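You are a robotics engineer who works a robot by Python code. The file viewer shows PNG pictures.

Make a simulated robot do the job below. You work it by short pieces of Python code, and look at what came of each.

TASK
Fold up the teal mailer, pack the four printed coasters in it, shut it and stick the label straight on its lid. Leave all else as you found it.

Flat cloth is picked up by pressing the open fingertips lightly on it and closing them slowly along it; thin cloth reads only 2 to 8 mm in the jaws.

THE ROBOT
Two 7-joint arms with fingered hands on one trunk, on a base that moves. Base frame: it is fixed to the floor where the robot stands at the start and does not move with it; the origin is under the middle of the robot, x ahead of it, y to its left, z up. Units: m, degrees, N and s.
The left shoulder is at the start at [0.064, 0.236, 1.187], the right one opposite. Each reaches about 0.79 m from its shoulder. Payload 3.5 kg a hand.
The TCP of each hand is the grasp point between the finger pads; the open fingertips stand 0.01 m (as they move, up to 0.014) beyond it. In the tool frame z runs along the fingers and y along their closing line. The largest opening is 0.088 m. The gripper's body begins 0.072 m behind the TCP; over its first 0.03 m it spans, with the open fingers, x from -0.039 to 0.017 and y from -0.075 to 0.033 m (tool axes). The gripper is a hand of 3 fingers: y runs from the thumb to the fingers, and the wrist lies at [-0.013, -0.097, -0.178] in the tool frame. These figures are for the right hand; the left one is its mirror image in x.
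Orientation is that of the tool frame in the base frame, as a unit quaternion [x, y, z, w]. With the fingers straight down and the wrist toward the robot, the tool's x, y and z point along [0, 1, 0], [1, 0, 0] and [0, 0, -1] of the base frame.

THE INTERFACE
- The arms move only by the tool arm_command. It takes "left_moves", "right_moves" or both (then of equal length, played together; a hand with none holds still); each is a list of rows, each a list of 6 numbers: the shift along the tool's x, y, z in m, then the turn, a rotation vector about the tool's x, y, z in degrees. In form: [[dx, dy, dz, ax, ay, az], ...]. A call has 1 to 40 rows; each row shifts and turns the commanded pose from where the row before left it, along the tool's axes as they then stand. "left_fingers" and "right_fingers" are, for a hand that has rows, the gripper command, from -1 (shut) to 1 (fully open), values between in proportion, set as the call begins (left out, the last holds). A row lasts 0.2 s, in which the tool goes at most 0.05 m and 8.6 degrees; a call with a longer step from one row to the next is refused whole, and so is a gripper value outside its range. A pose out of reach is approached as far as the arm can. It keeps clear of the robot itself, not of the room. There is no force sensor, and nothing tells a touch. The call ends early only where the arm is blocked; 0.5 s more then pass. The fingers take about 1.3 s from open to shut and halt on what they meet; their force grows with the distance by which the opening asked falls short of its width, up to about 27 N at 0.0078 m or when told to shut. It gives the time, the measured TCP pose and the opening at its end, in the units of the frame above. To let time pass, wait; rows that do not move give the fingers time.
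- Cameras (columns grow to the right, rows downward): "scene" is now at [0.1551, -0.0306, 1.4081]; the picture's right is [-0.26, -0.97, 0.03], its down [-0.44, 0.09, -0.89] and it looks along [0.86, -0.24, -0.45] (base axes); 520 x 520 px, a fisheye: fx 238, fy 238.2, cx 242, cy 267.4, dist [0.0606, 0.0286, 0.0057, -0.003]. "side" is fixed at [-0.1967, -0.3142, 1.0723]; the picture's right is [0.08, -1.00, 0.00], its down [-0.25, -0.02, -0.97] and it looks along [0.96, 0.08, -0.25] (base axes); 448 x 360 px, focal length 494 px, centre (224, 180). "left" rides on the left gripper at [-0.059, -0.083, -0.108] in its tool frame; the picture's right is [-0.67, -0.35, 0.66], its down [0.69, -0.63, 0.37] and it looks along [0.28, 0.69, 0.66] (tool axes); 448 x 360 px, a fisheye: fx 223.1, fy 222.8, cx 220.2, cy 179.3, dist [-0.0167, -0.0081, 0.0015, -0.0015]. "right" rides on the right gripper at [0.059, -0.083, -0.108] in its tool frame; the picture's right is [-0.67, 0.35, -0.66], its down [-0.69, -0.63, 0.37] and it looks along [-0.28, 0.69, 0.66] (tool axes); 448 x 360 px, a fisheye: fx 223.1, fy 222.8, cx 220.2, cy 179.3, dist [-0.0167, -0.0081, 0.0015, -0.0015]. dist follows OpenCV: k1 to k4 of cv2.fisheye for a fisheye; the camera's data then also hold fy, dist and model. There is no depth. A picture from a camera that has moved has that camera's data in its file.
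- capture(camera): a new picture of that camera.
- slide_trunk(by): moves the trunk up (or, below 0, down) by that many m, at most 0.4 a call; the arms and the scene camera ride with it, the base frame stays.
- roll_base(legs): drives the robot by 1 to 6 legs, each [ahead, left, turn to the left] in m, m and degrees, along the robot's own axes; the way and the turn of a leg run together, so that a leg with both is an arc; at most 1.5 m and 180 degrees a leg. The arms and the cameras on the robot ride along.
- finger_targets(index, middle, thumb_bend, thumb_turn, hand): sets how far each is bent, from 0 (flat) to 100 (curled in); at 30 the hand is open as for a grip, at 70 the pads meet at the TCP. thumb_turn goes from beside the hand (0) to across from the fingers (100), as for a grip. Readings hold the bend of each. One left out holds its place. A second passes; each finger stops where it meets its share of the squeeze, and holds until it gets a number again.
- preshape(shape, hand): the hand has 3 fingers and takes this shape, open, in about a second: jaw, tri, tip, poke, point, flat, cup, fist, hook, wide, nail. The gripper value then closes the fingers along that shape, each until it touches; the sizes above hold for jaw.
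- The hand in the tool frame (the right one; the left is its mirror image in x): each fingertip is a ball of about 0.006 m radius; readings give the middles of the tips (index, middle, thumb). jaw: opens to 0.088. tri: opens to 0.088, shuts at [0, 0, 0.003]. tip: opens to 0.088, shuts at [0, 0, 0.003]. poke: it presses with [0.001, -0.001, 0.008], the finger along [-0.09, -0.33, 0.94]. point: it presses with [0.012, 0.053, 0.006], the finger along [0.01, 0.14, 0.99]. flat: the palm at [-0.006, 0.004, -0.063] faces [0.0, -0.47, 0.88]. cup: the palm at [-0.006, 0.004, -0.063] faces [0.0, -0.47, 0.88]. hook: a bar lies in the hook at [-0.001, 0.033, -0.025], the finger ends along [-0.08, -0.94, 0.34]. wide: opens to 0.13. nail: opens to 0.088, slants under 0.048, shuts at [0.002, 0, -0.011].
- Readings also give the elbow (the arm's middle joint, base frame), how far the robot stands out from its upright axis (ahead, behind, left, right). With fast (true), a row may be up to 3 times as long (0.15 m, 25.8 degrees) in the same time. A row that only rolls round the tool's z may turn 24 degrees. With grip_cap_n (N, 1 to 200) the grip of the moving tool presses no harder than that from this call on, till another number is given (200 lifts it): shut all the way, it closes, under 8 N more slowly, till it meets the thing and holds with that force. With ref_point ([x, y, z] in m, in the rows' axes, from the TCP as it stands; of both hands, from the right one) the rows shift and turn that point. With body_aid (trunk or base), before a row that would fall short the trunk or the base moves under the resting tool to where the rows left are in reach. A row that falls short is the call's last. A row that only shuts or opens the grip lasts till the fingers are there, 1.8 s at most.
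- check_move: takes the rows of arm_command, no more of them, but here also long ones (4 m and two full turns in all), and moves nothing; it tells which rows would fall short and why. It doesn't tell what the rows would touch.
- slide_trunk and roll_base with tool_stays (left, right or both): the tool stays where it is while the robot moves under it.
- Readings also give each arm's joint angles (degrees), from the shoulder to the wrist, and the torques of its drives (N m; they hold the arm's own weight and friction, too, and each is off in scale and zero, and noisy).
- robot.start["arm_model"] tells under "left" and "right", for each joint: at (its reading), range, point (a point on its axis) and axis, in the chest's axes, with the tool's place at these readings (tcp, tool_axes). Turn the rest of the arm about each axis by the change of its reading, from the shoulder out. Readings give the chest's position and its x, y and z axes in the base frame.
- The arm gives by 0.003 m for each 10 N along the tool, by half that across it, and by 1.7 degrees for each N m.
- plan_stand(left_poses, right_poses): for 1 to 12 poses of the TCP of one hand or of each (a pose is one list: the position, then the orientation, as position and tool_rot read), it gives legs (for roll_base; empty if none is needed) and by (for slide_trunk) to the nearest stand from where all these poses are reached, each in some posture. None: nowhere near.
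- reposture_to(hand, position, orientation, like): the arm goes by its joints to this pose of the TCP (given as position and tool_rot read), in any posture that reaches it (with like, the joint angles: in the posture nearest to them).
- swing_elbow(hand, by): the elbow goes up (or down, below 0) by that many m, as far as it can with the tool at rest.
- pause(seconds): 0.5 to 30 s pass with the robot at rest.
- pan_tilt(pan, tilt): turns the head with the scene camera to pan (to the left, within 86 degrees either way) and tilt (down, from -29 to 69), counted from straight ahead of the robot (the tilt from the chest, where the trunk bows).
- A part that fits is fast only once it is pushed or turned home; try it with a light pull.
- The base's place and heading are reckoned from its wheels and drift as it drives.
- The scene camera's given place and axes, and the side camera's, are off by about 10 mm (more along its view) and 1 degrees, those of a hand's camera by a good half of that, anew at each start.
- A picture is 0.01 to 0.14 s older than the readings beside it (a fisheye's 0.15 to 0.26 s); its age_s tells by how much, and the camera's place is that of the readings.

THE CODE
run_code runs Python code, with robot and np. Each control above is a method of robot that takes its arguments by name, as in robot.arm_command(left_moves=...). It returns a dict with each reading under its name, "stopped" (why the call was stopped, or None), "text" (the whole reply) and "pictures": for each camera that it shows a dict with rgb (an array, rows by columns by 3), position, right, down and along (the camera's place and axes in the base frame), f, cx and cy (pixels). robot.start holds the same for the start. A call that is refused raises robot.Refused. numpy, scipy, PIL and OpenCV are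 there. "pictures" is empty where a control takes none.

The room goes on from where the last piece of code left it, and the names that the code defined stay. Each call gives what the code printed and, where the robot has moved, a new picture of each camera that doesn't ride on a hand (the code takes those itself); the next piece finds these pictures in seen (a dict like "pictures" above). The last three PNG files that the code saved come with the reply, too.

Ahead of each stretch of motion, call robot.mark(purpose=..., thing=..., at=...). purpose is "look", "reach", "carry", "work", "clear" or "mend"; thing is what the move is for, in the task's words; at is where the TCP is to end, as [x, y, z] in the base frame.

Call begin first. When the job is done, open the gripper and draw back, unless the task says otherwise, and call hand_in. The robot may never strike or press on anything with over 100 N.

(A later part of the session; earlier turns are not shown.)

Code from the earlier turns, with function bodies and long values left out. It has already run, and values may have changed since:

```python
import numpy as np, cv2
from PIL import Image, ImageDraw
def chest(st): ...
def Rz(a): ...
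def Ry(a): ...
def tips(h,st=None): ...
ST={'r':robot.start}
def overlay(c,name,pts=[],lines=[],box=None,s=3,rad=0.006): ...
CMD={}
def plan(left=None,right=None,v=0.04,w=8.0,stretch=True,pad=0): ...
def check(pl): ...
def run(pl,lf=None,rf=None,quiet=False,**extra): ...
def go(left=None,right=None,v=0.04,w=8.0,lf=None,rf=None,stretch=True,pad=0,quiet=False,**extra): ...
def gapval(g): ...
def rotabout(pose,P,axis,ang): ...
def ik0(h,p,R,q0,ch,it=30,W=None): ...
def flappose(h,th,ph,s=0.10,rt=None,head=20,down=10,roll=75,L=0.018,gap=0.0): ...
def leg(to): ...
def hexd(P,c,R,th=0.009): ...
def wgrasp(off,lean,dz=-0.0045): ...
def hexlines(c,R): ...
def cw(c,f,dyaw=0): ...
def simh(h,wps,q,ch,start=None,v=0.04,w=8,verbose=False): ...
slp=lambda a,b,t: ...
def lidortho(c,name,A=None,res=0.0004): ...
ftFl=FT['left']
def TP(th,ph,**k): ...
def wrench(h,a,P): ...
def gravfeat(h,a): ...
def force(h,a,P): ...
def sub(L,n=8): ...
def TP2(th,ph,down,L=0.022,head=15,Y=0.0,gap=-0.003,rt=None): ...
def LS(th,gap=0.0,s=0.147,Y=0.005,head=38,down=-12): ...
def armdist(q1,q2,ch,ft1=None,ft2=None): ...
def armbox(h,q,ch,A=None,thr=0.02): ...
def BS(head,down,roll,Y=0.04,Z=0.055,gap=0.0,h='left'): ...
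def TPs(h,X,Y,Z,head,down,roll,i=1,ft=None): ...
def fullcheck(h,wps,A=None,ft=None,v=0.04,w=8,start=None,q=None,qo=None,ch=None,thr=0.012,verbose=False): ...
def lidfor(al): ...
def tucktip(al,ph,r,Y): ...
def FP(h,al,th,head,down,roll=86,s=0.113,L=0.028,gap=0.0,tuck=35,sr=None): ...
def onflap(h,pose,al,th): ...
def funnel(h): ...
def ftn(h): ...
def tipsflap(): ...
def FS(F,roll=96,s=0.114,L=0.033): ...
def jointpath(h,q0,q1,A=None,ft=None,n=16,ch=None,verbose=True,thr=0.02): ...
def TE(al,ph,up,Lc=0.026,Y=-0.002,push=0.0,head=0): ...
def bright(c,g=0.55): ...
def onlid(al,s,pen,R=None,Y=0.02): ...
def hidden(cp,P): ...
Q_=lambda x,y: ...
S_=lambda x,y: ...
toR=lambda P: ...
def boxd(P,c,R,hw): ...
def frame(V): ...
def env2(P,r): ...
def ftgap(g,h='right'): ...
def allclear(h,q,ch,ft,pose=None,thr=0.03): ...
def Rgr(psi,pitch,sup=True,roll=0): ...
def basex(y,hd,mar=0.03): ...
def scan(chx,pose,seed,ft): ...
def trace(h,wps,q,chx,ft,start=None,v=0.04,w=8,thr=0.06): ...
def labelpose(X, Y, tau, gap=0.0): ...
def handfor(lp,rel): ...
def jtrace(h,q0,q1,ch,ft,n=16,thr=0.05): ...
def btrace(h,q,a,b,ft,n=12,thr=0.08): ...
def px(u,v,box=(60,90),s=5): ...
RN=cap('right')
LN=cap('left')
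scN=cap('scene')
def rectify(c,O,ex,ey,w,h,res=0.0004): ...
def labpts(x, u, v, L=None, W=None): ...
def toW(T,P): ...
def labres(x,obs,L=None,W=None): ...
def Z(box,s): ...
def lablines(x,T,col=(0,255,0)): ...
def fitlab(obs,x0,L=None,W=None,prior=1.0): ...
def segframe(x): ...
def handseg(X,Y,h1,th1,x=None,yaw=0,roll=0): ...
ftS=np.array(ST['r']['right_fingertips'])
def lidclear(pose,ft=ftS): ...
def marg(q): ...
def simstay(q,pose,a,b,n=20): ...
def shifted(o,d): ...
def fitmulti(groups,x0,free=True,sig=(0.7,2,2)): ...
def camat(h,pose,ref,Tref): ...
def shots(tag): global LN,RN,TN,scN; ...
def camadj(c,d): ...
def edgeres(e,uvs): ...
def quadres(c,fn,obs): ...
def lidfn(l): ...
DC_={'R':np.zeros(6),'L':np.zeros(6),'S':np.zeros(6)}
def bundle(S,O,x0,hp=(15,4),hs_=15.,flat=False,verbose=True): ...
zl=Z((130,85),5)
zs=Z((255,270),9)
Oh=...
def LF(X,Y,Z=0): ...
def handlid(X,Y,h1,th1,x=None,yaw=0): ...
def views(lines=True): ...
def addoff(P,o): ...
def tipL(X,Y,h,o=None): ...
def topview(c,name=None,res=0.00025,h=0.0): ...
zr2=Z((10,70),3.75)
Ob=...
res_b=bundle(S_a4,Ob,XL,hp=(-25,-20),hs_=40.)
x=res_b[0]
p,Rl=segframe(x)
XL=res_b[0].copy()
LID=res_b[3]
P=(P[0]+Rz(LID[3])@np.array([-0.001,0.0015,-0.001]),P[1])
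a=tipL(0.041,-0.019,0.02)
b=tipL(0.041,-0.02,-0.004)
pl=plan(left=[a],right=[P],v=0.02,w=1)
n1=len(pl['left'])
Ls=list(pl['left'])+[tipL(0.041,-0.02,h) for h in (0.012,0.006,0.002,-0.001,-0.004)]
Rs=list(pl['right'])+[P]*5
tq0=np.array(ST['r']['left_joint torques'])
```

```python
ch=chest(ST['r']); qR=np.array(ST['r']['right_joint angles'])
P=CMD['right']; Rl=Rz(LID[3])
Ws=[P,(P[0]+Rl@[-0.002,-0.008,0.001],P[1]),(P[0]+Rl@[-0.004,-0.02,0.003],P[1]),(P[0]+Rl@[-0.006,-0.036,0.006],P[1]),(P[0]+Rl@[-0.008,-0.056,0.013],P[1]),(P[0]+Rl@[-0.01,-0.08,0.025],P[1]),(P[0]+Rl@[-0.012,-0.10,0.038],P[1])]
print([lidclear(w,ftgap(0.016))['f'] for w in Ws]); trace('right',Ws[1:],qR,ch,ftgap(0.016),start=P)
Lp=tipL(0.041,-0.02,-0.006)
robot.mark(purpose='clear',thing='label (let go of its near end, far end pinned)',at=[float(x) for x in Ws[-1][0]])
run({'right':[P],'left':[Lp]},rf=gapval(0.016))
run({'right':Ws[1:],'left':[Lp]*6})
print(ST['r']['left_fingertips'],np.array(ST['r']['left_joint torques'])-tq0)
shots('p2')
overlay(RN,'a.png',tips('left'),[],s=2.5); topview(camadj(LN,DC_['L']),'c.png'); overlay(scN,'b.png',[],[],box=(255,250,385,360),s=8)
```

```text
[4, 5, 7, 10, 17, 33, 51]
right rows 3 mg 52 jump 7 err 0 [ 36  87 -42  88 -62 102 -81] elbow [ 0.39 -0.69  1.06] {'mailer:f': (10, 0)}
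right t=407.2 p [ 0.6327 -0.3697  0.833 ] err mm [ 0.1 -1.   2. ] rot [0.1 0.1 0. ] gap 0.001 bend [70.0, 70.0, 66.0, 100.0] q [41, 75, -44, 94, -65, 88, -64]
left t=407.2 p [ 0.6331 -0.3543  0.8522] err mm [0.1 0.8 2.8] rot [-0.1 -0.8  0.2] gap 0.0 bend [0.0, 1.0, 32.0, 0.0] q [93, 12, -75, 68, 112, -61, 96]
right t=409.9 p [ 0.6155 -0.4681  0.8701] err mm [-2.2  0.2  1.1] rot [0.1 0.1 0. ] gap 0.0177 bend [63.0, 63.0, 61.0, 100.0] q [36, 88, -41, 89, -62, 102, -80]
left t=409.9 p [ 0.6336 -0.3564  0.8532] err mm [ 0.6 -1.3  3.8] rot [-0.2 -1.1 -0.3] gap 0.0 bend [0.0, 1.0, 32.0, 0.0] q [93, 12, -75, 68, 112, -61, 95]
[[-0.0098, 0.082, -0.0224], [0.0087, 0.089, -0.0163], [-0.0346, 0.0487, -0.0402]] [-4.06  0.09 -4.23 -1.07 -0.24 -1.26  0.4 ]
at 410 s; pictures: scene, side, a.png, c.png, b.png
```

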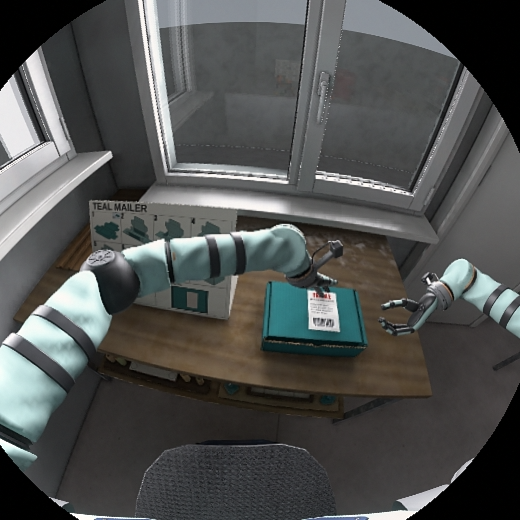

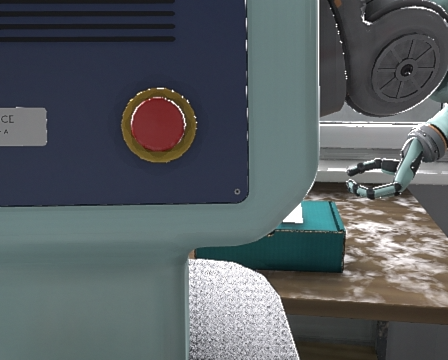

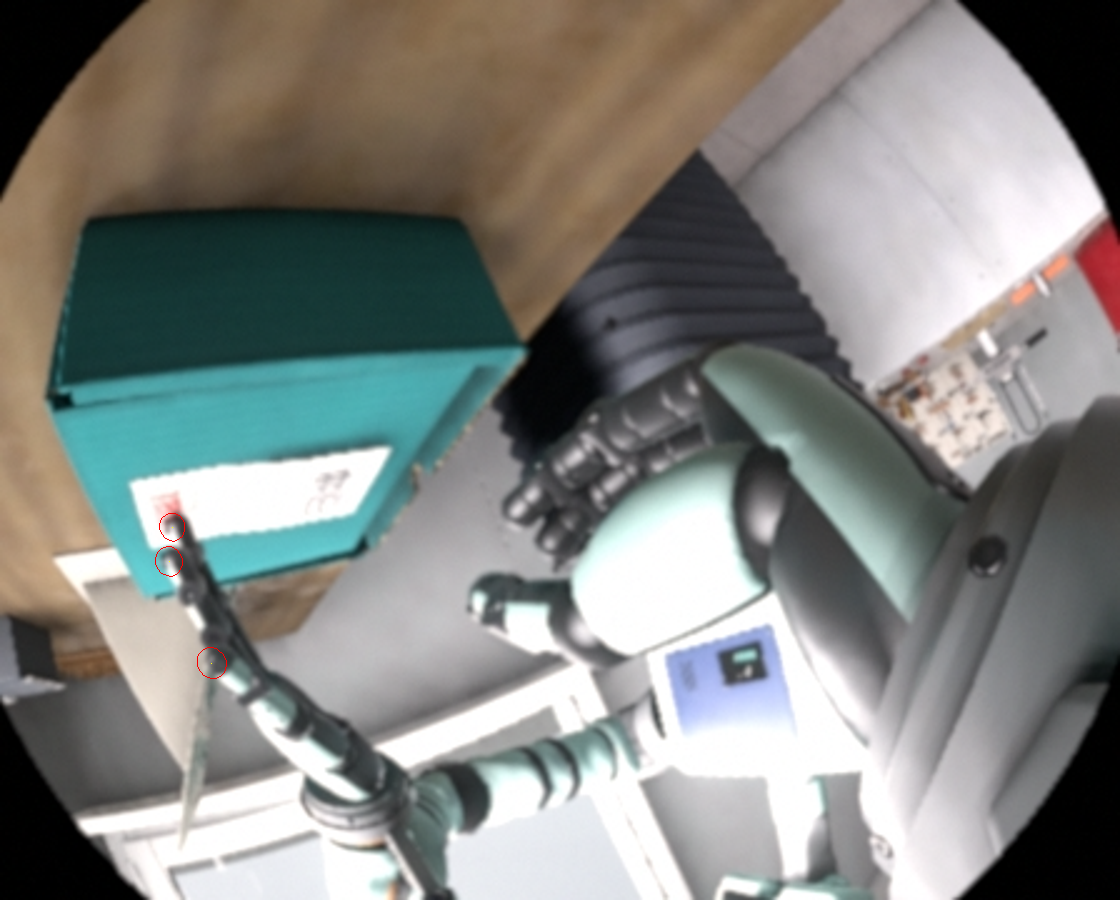

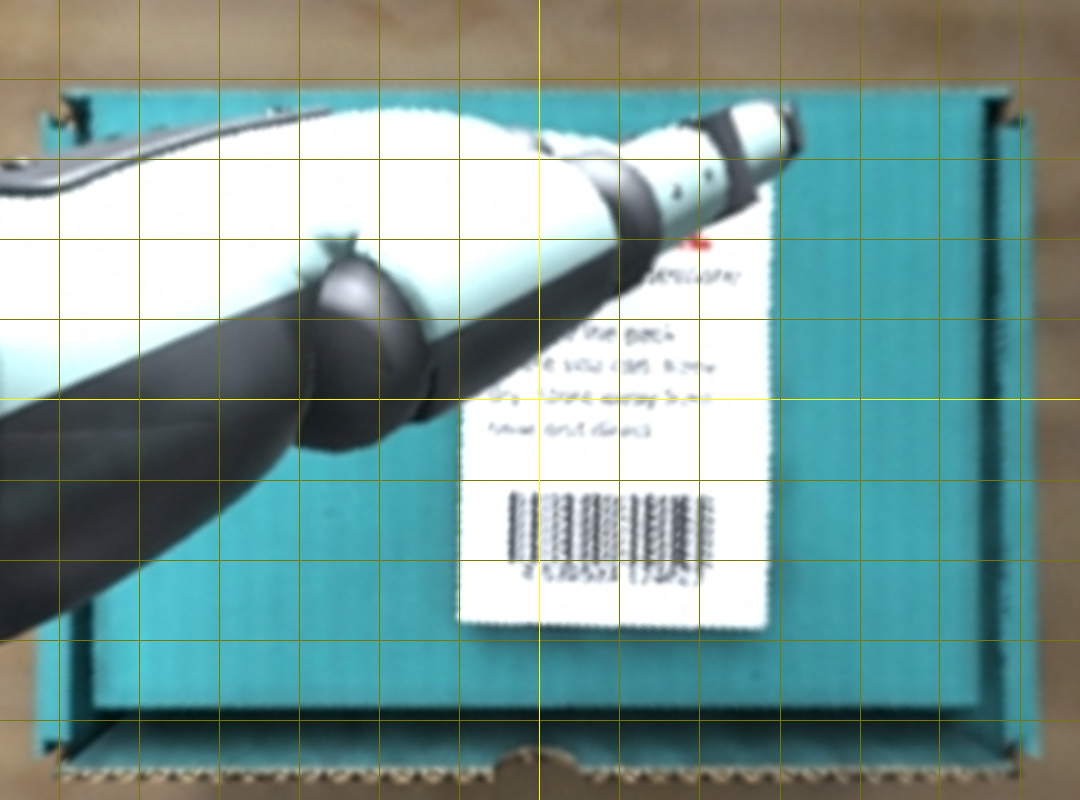

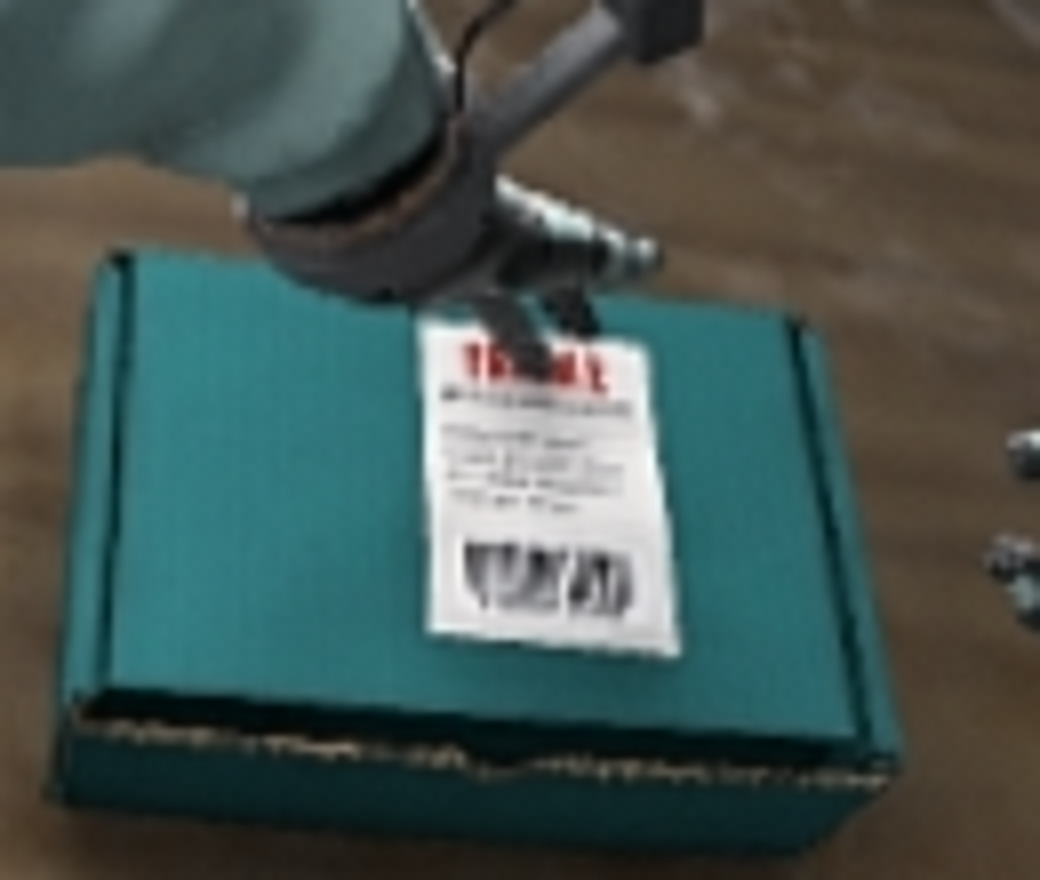

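```python
ch=chest(ST['r']); qL=np.array(ST['r']['left_joint angles'])
def dab(X,Y,d=-0.006): return [tipL(X,Y,0.006),tipL(X,Y,-0.001),tipL(X,Y,d),tipL(X,Y,d)]
seq=[tipL(0.041,-0.02,0.002),tipL(0.028,-0.02,0.008)]+dab(0.002,-0.019)+[tipL(0.002,-0.019,0.002),tipL(-0.015,-0.019,0.01)]+dab(-0.038,-0.019)
print(check({'left':seq})['text'][:200]); 
q=qL.copy()
for p_,R_ in seq: q,_=ik0('left',p_,R_,q,ch)
print(q.round(),allclear('left',q,ch,ftFl,thr=0.04),armdist(q,np.array(ST['r']['right_joint angles']),ch,ftFl,ftS))
robot.mark(purpose='work',thing='label (press it down along its length)',at=[float(x) for x in seq[-1][0]])
run({'left':seq})
print(ST['r']['left_fingertips'],np.array(ST['r']['left_joint torques'])-tq0, 'tip h',((tips('left')[1]-LID[:3])@(Rz(LID[3])@Ry(LID[4]))).round(4))
shots('p3')
overlay(RN,'a.png',tips('left'),[],box=(0,60,240,280),s=5); topview(camadj(LN,DC_['L']),'c.png'); overlay(scN,'b.png',[],[],box=(255,250,385,360),s=8)
```

```text
every row is in reach
left fingertips at the last pose, as now bent (base frame): [[0.632, -0.357, 0.814], [0.628, -0.347, 0.796], [0.624, -0.36, 0.858]]
every row is in reach
left fingertips at the last pose, as now bent (base frame): [[0.632, -0.357, 0.814], [0.628, -0.347, 0.796], [0.624, -0.36, 0.858]]
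[ 94.  18. -81.  89. 101. -55. 114.] {'mailer:f': -8} (92, np.str_('th'), np.str_('f'))
left t=412.8 p [ 0.5547 -0.3509  0.8512] err mm [0.6 0.9 3. ] rot [ 0.3 -0.7  0.2] gap 0.0 bend [0.0, 0.0, 32.0, 0.0] q [95, 19, -82, 91, 100, -54, 116]
[[-0.0098, 0.082, -0.0224], [0.0074, 0.0895, -0.0154], [-0.0346, 0.0487, -0.0402]] [-3.03 -0.45 -2.33 -0.38 -0.19 -0.34  0.14] tip h [-0.0359 -0.0192  0.0039]
at 413 s; pictures: scene, side, a.png, c.png, b.png
```

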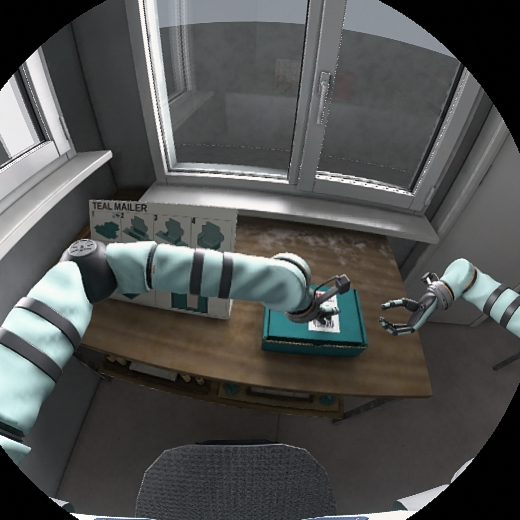

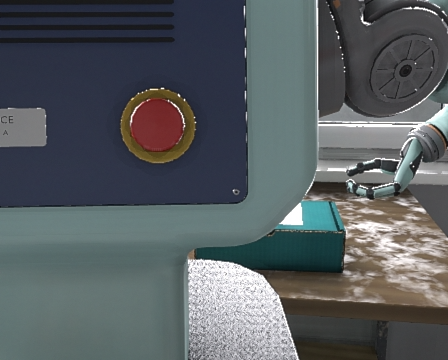

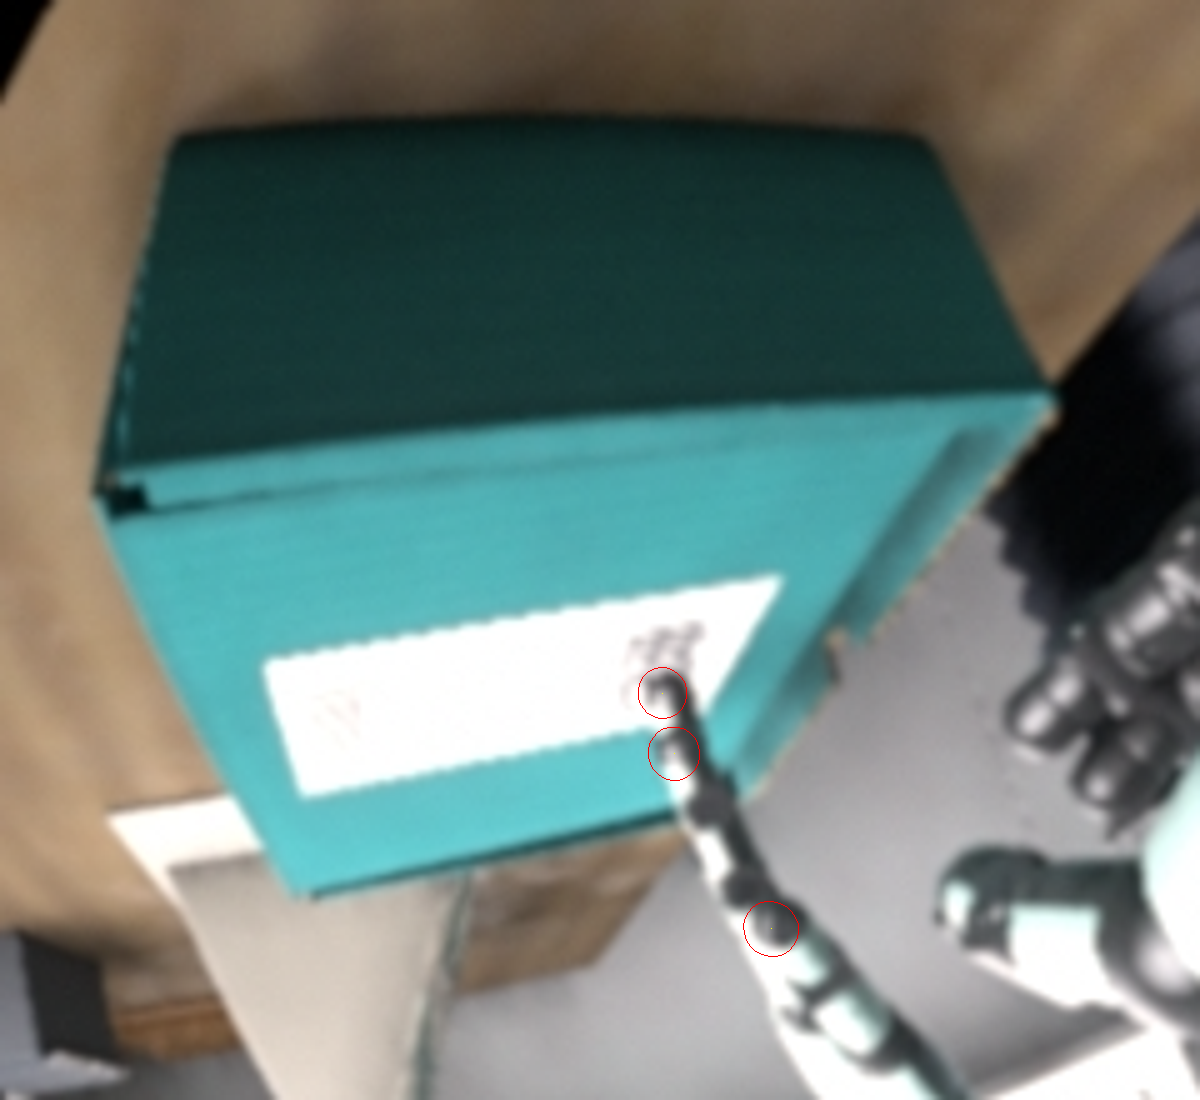

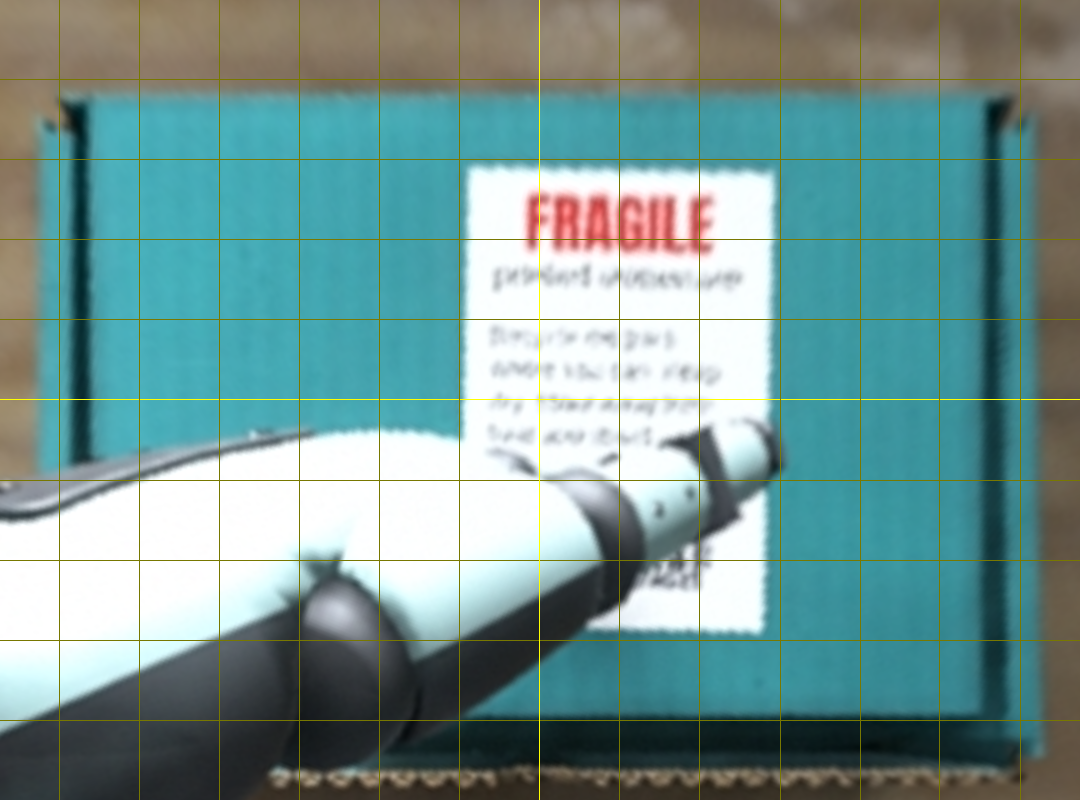

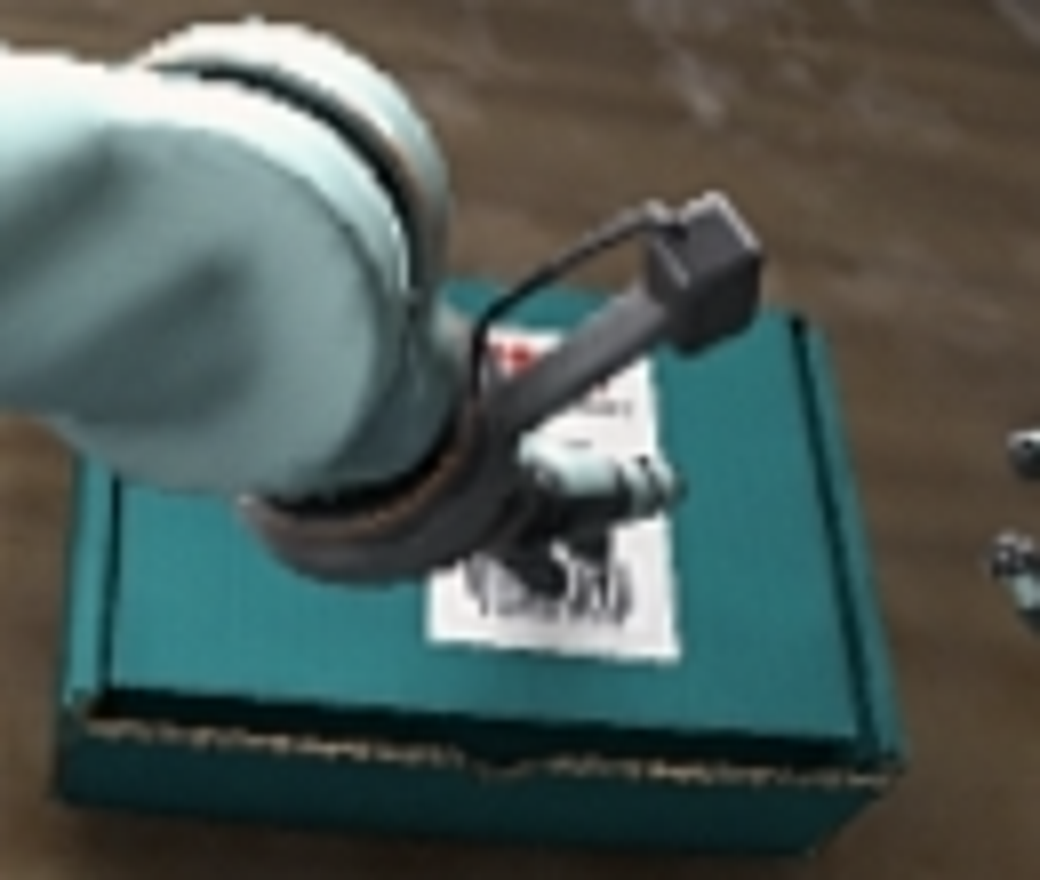

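```python
seq=[tipL(-0.038,-0.019,0.004),tipL(-0.03,-0.008,0.016),tipL(-0.012,0.012,0.026),tipL(0.005,0.035,0.034)]
robot.mark(purpose='clear',thing='label (lift the fingertip off it)',at=[float(x) for x in seq[-1][0]])
run({'left':seq})
shots('p4')
ims=[overlay(S['R'],None,[],[],box=(30,150,190,240),s=7) for S in (S_p2,S_p3,S_p4)]
Image.fromarray(np.vstack([np.array(i) for i in ims])).resize((747,1260)).save('a.png')
topview(camadj(LN,DC_['L']),'c.png'); overlay(scN,'b.png',[],[],box=(255,250,385,360),s=8)
```

```text
left t=414.1 p [ 0.5988 -0.2966  0.8901] err mm [0.8 2.5 1.3] rot [0.1 0.1 0.1] gap 0.0 bend [0.0, 0.0, 32.0, 0.0] q [95, 28, -77, 90, 113, -60, 105]
at 414 s; pictures: scene, side, a.png, c.png, b.png
```

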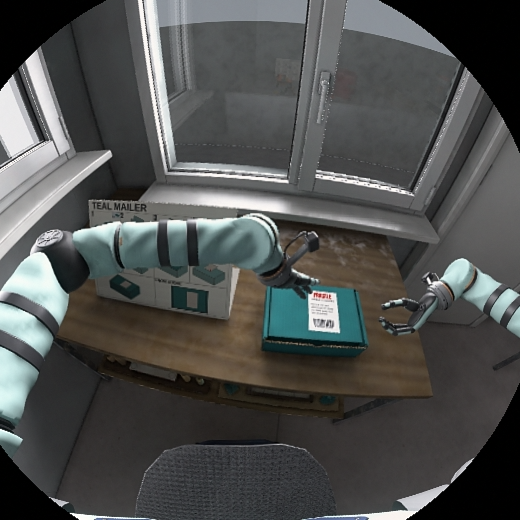

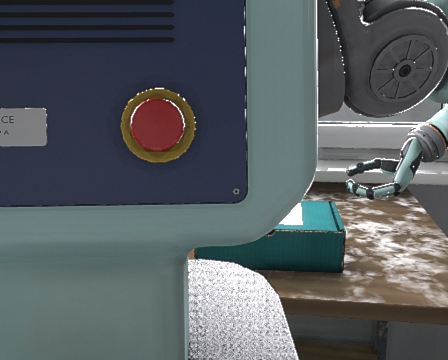

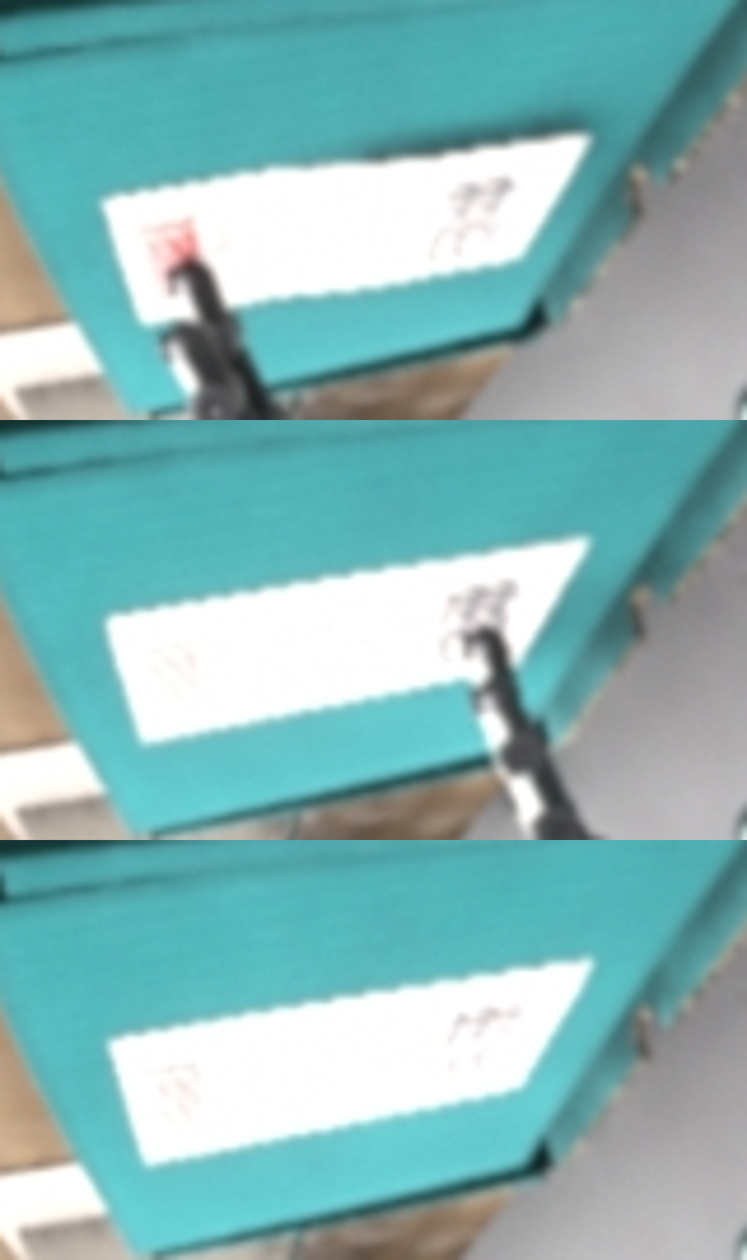

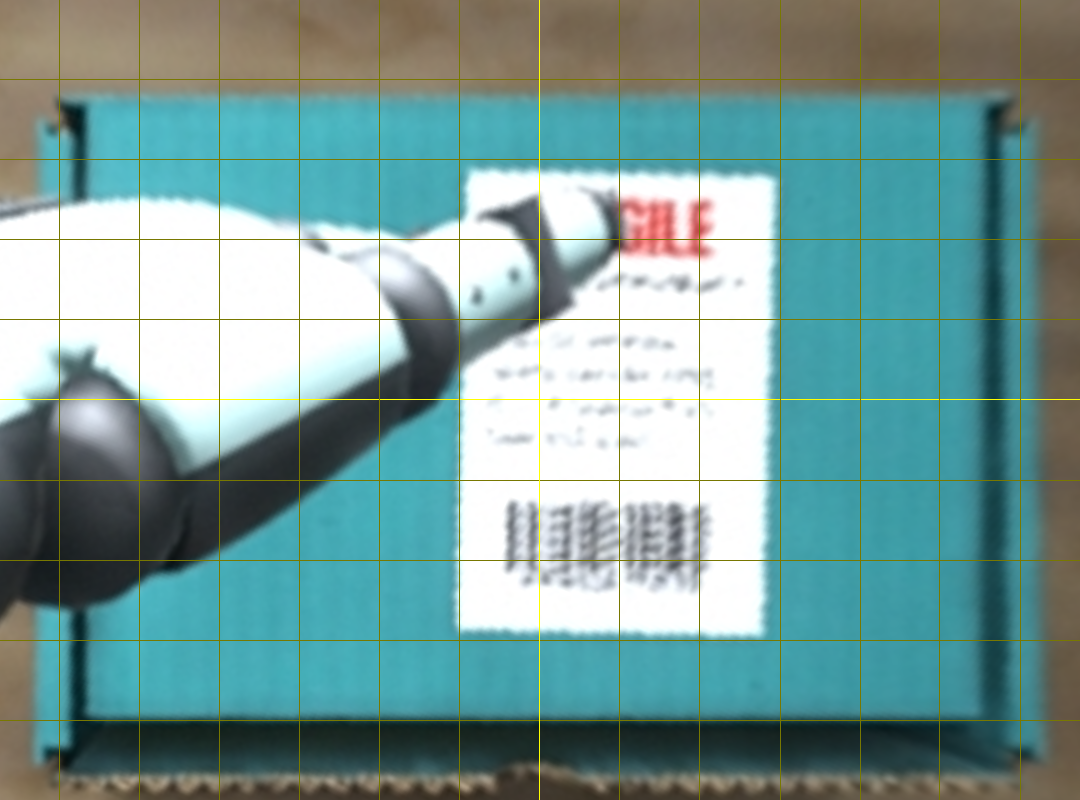

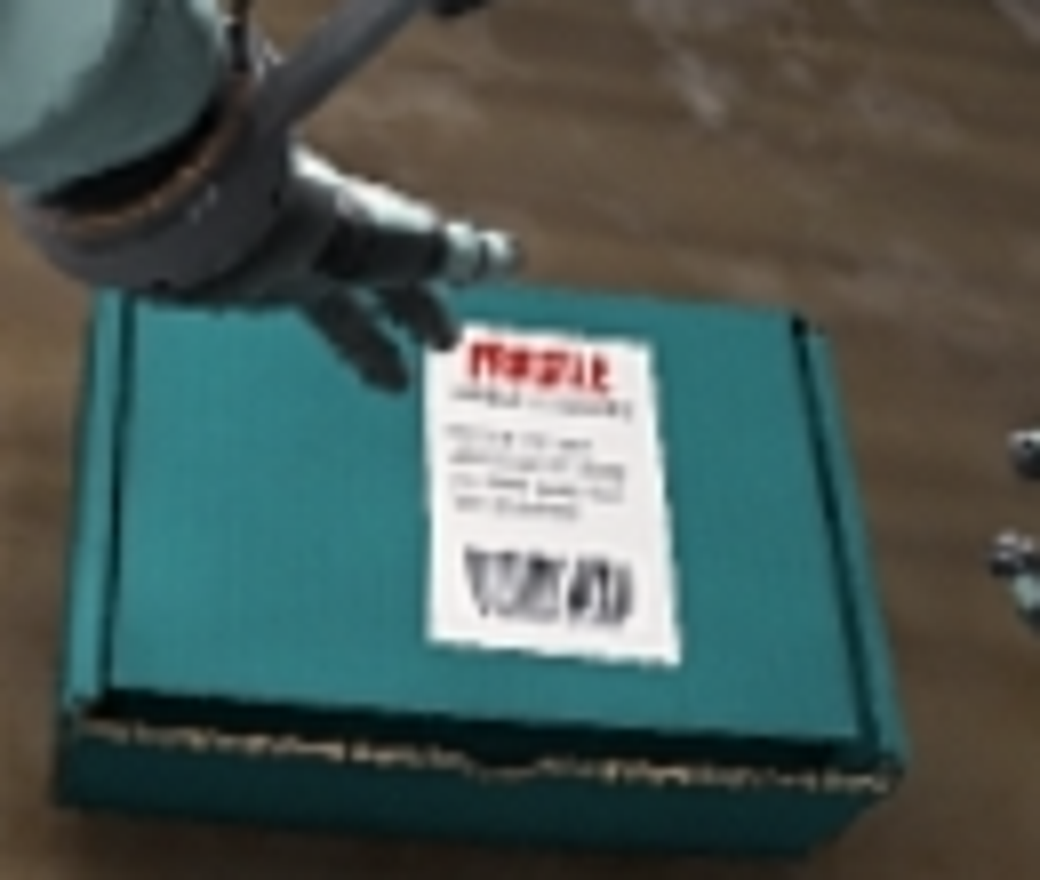

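```python
Yr=-0.039
seq=[tipL(0.022,0.005,0.028),tipL(0.038,-0.025,0.017),tipL(0.046,Yr,0.006),tipL(0.046,Yr,-0.002),tipL(0.045,Yr,-0.006)]+[tipL(X,Yr,-0.007) for X in (0.038,0.028,0.018,0.008,0.0)]
ch=chest(ST['r']); q=np.array(ST['r']['left_joint angles']); m=[]
for p_,R_ in seq: q,_=ik0('left',p_,R_,q,ch); m.append(armdist(q,np.array(ST['r']['right_joint angles']),ch,ftFl,ftgap(0.017))[0])
print(m,q.round())
robot.mark(purpose='work',thing='label (rub it down)',at=[float(x) for x in seq[-1][0]])
run({'left':seq})
def tiph(): return ((tips('left')[1]-LID[:3])@(Rz(LID[3])@Ry(LID[4]))).round(4)
print(ST['r']['left_fingertips'],np.array(ST['r']['left_joint torques'])-tq0,'tip',tiph())
shots('p5')
ims=[overlay(S['R'],None,[],[],box=(10,70,230,250),s=4) for S in (S_p4,S_p5)]
Image.fromarray(np.vstack([np.array(i) for i in ims])).save('a.png'); topview(camadj(LN,DC_['L']),'c.png')
```

```text
[125, 103, 95, 95, 95, 92, 87, 83, 80, 79] [ 95.  12. -80.  75. 108. -56. 104.]
left t=416.5 p [ 0.5941 -0.3714  0.8503] err mm [2.6 1.5 2.5] rot [ 0.2 -1.4  0.4] gap 0.0 bend [0.0, 0.0, 32.0, 0.0] q [95, 13, -80, 78, 106, -56, 106]
[[-0.0098, 0.082, -0.0224], [0.0075, 0.0906, -0.0182], [-0.0346, 0.0487, -0.0402]] [-4.35 -3.37 -3.64  1.6   0.78 -0.55  0.29] tip [ 0.0071 -0.0368  0.0042]
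at 416 s; pictures: scene, side, a.png, c.png
```

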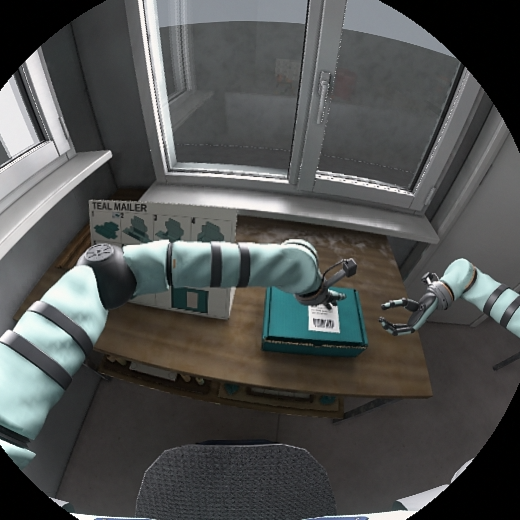

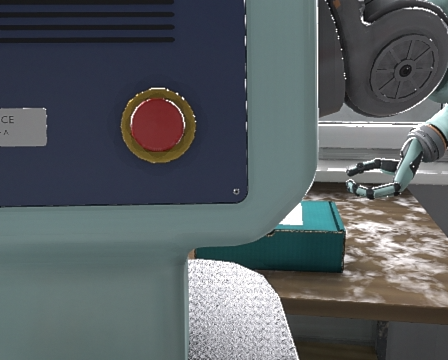

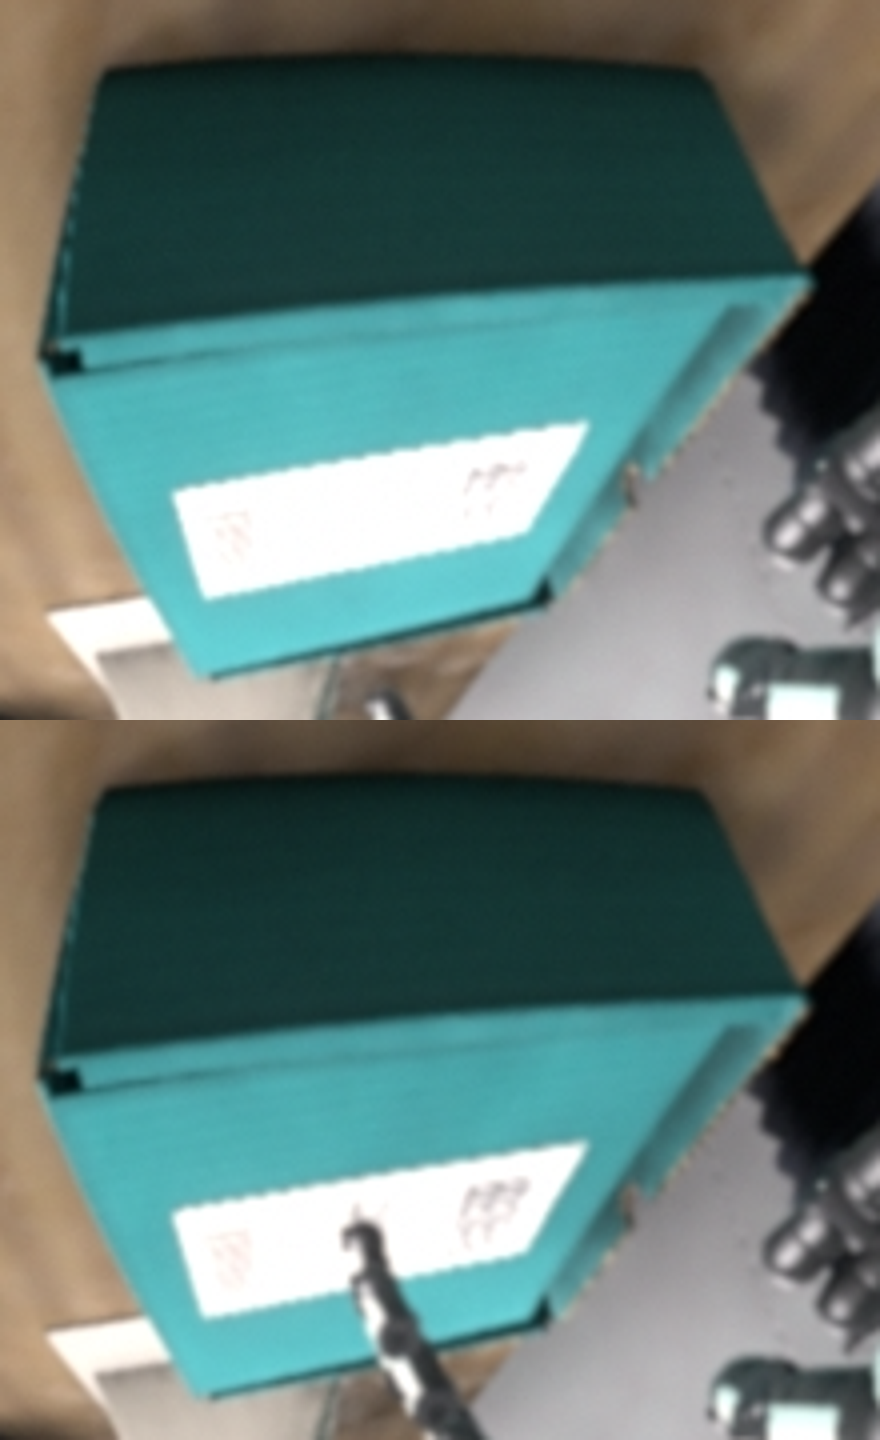

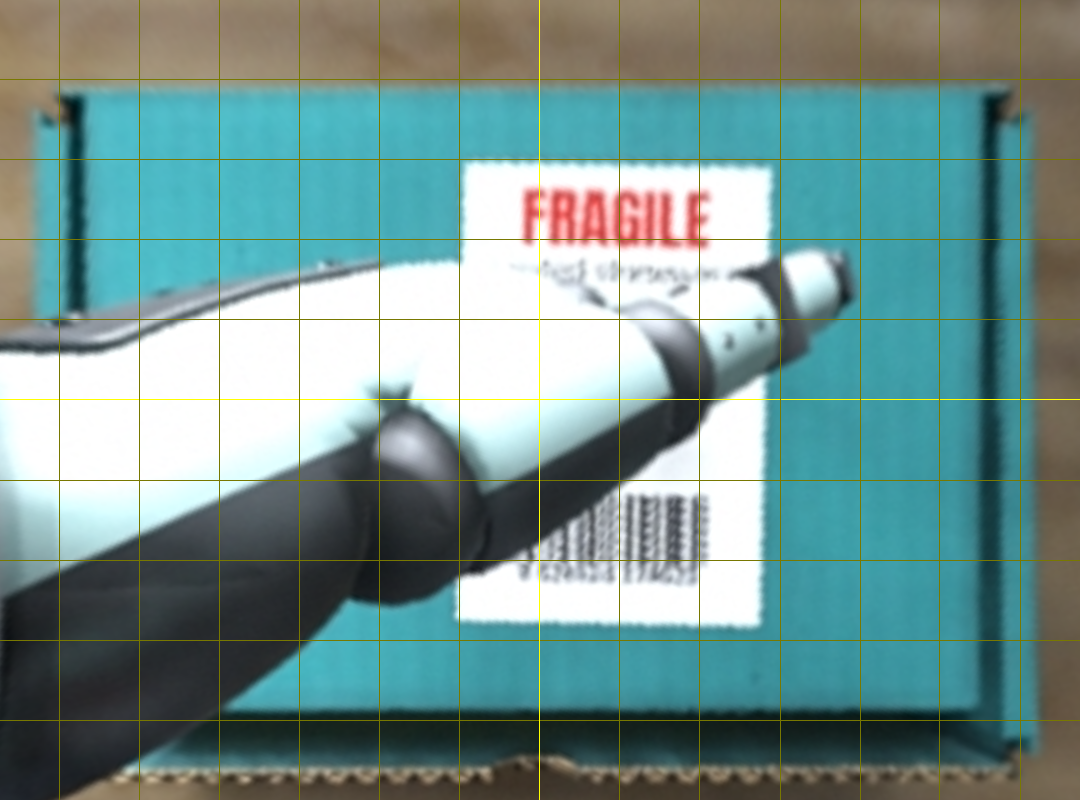

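```python
Yl=0.001
seq=[tipL(X,Yr,-0.0075) for X in (-0.012,-0.025,-0.038,-0.048,-0.052)]+[tipL(-0.047,Yr+0.002,0.004),tipL(-0.025,-0.027,0.014),tipL(0.005,-0.014,0.018),tipL(0.033,-0.003,0.013),tipL(0.046,Yl,0.004),tipL(0.046,Yl,-0.004)]+[tipL(X,Yl,-0.007) for X in (0.042,0.031,0.018,0.005,-0.008,-0.021,-0.034,-0.046,-0.052)]
robot.mark(purpose='work',thing='label (rub it down)',at=[float(x) for x in seq[-1][0]])
run({'left':seq})
print(np.array(ST['r']['left_joint torques'])-tq0,'tip',tiph())
shots('p6')
ims=[overlay(S['R'],None,[],[],box=(10,70,230,250),s=4) for S in (S_p4,S_p6)]
Image.fromarray(np.vstack([np.array(i) for i in ims])).save('a.png'); topview(camadj(LN,DC_['L']),'c.png')
```

```text
left t=421.0 p [ 0.5441 -0.3315  0.8503] err mm [ 3.4 -0.1  3.4] rot [-0.1 -1.5  0. ] gap 0.0 bend [0.0, 0.0, 32.0, 0.0] q [94, 23, -83, 98, 96, -52, 119]
[-5.06 -1.52 -3.99  1.23  0.79 -0.66  0.33] tip [-0.045   0.0026  0.0044]
at 421 s; pictures: scene, side, a.png, c.png
```

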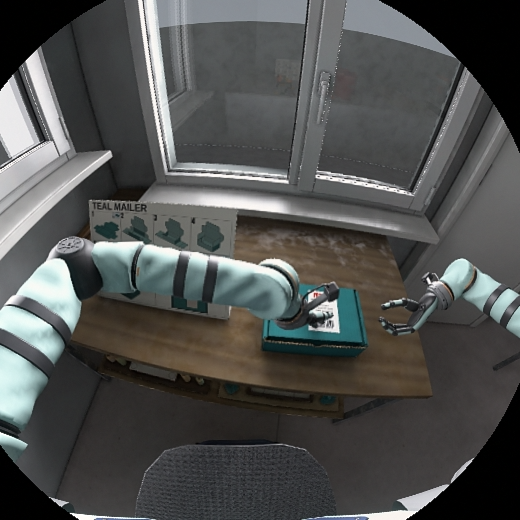

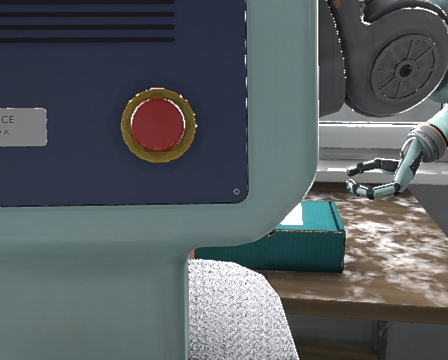

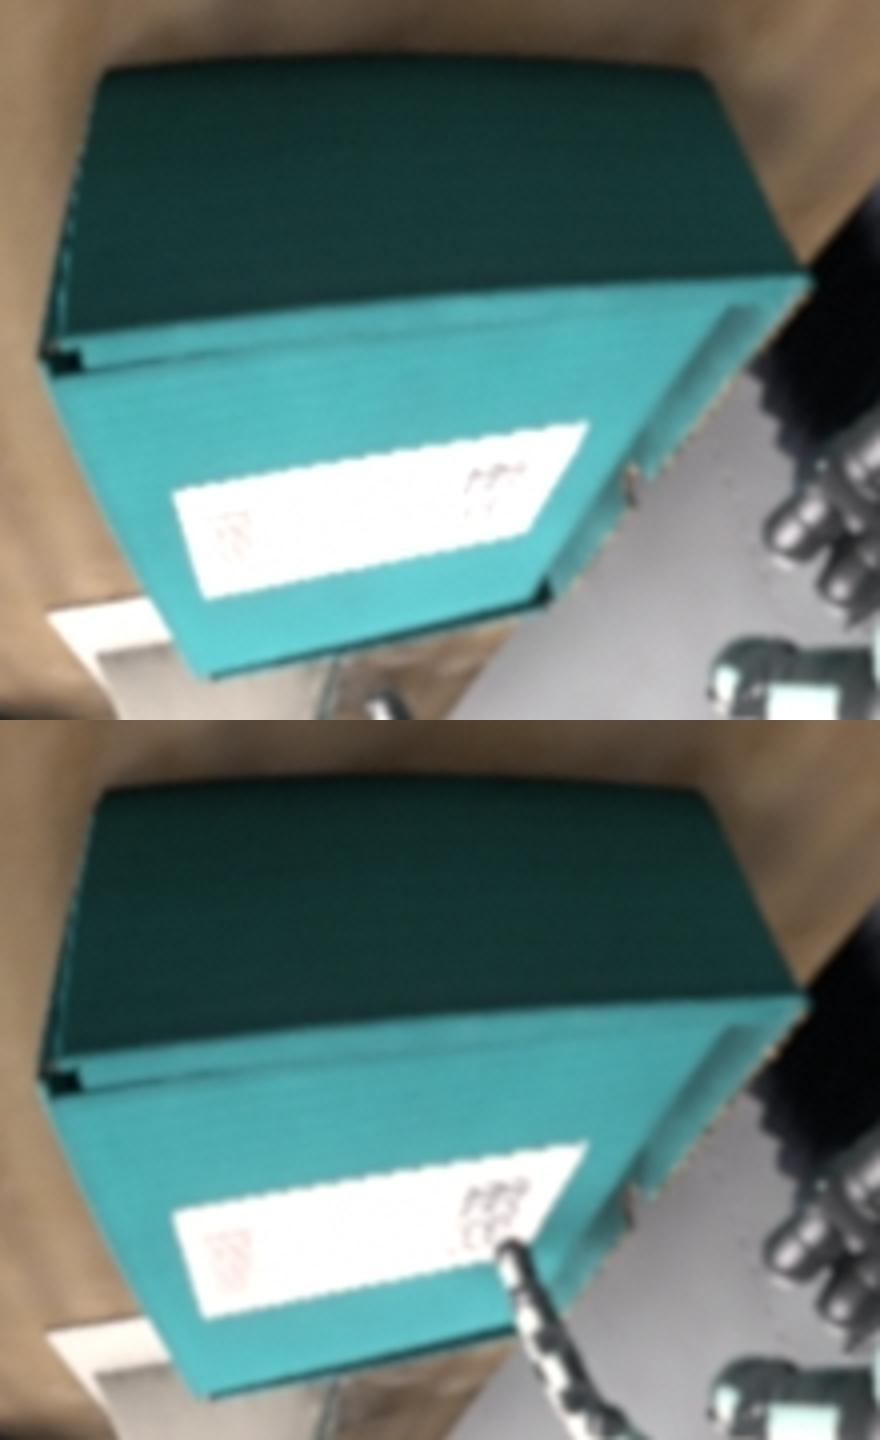

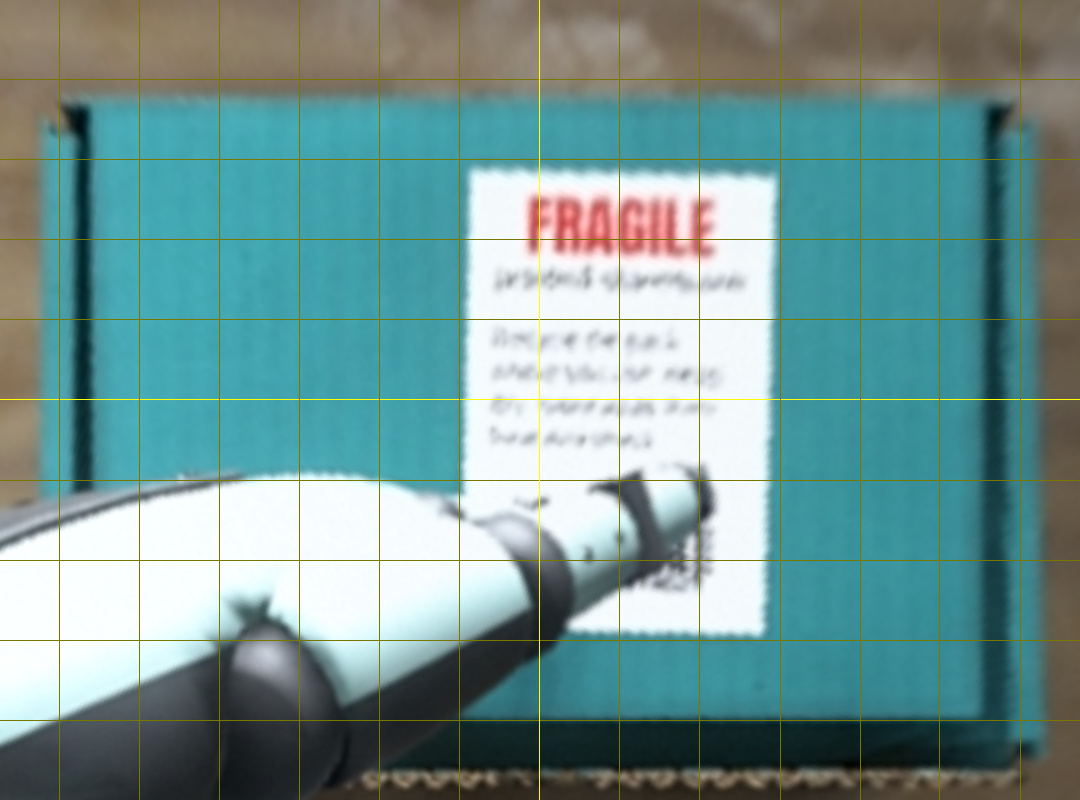

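```python
ch=chest(ST['r']); qL=np.array(ST['r']['left_joint angles']); qR=np.array(ST['r']['right_joint angles'])
l1=tipL(-0.048,0.004,0.025); l2=tipL(-0.08,0.17,0.11,(35,38,80))
QL=trace('left',[l1,l2],qL,ch,ftFl,start=CMD['left'],thr=0.08)
r2=(CMD['right'][0]+np.array([-0.03,-0.085,0.05]),Rgr(65,0)@Rz(45))
QR=trace('right',[r2],qR,ch,ftgap(0.088),start=CMD['right'],thr=0.08)
pl=plan(left=[l1,l2],right=[r2],v=0.03,w=7); print(len(pl['left'])); check(pl); print(l2[0],r2[0],armdist(QL[-1],QR[-1],ch,ftFl,ftgap(0.088)))
```

```text
left rows 6 mg 5 jump 10 err 0 [ 84  65 -72 139  72 -43 141] elbow [0.43 0.28 1.09] {'mailer:f': (24, 0)}
right rows 3 mg 37 jump 13 err 0 [  11  110  -38   92  -28   95 -105] elbow [ 0.34 -0.7   1.16] {'mailer:f': (58, 0)}
8
every row is in reach
left fingertips at the last pose, as now bent (base frame): [[0.592, -0.161, 0.932], [0.591, -0.156, 0.912], [0.577, -0.155, 0.974]]
right fingertips at the last pose, as now bent (base frame): [[0.583, -0.549, 0.906], [0.574, -0.545, 0.916], [0.599, -0.557, 0.929]]
[ 0.5102 -0.1698  0.9534] [ 0.5877 -0.5533  0.919 ] (328, np.str_('cam'), np.str_('up'))
at 421 s; pictures: scene, side
```

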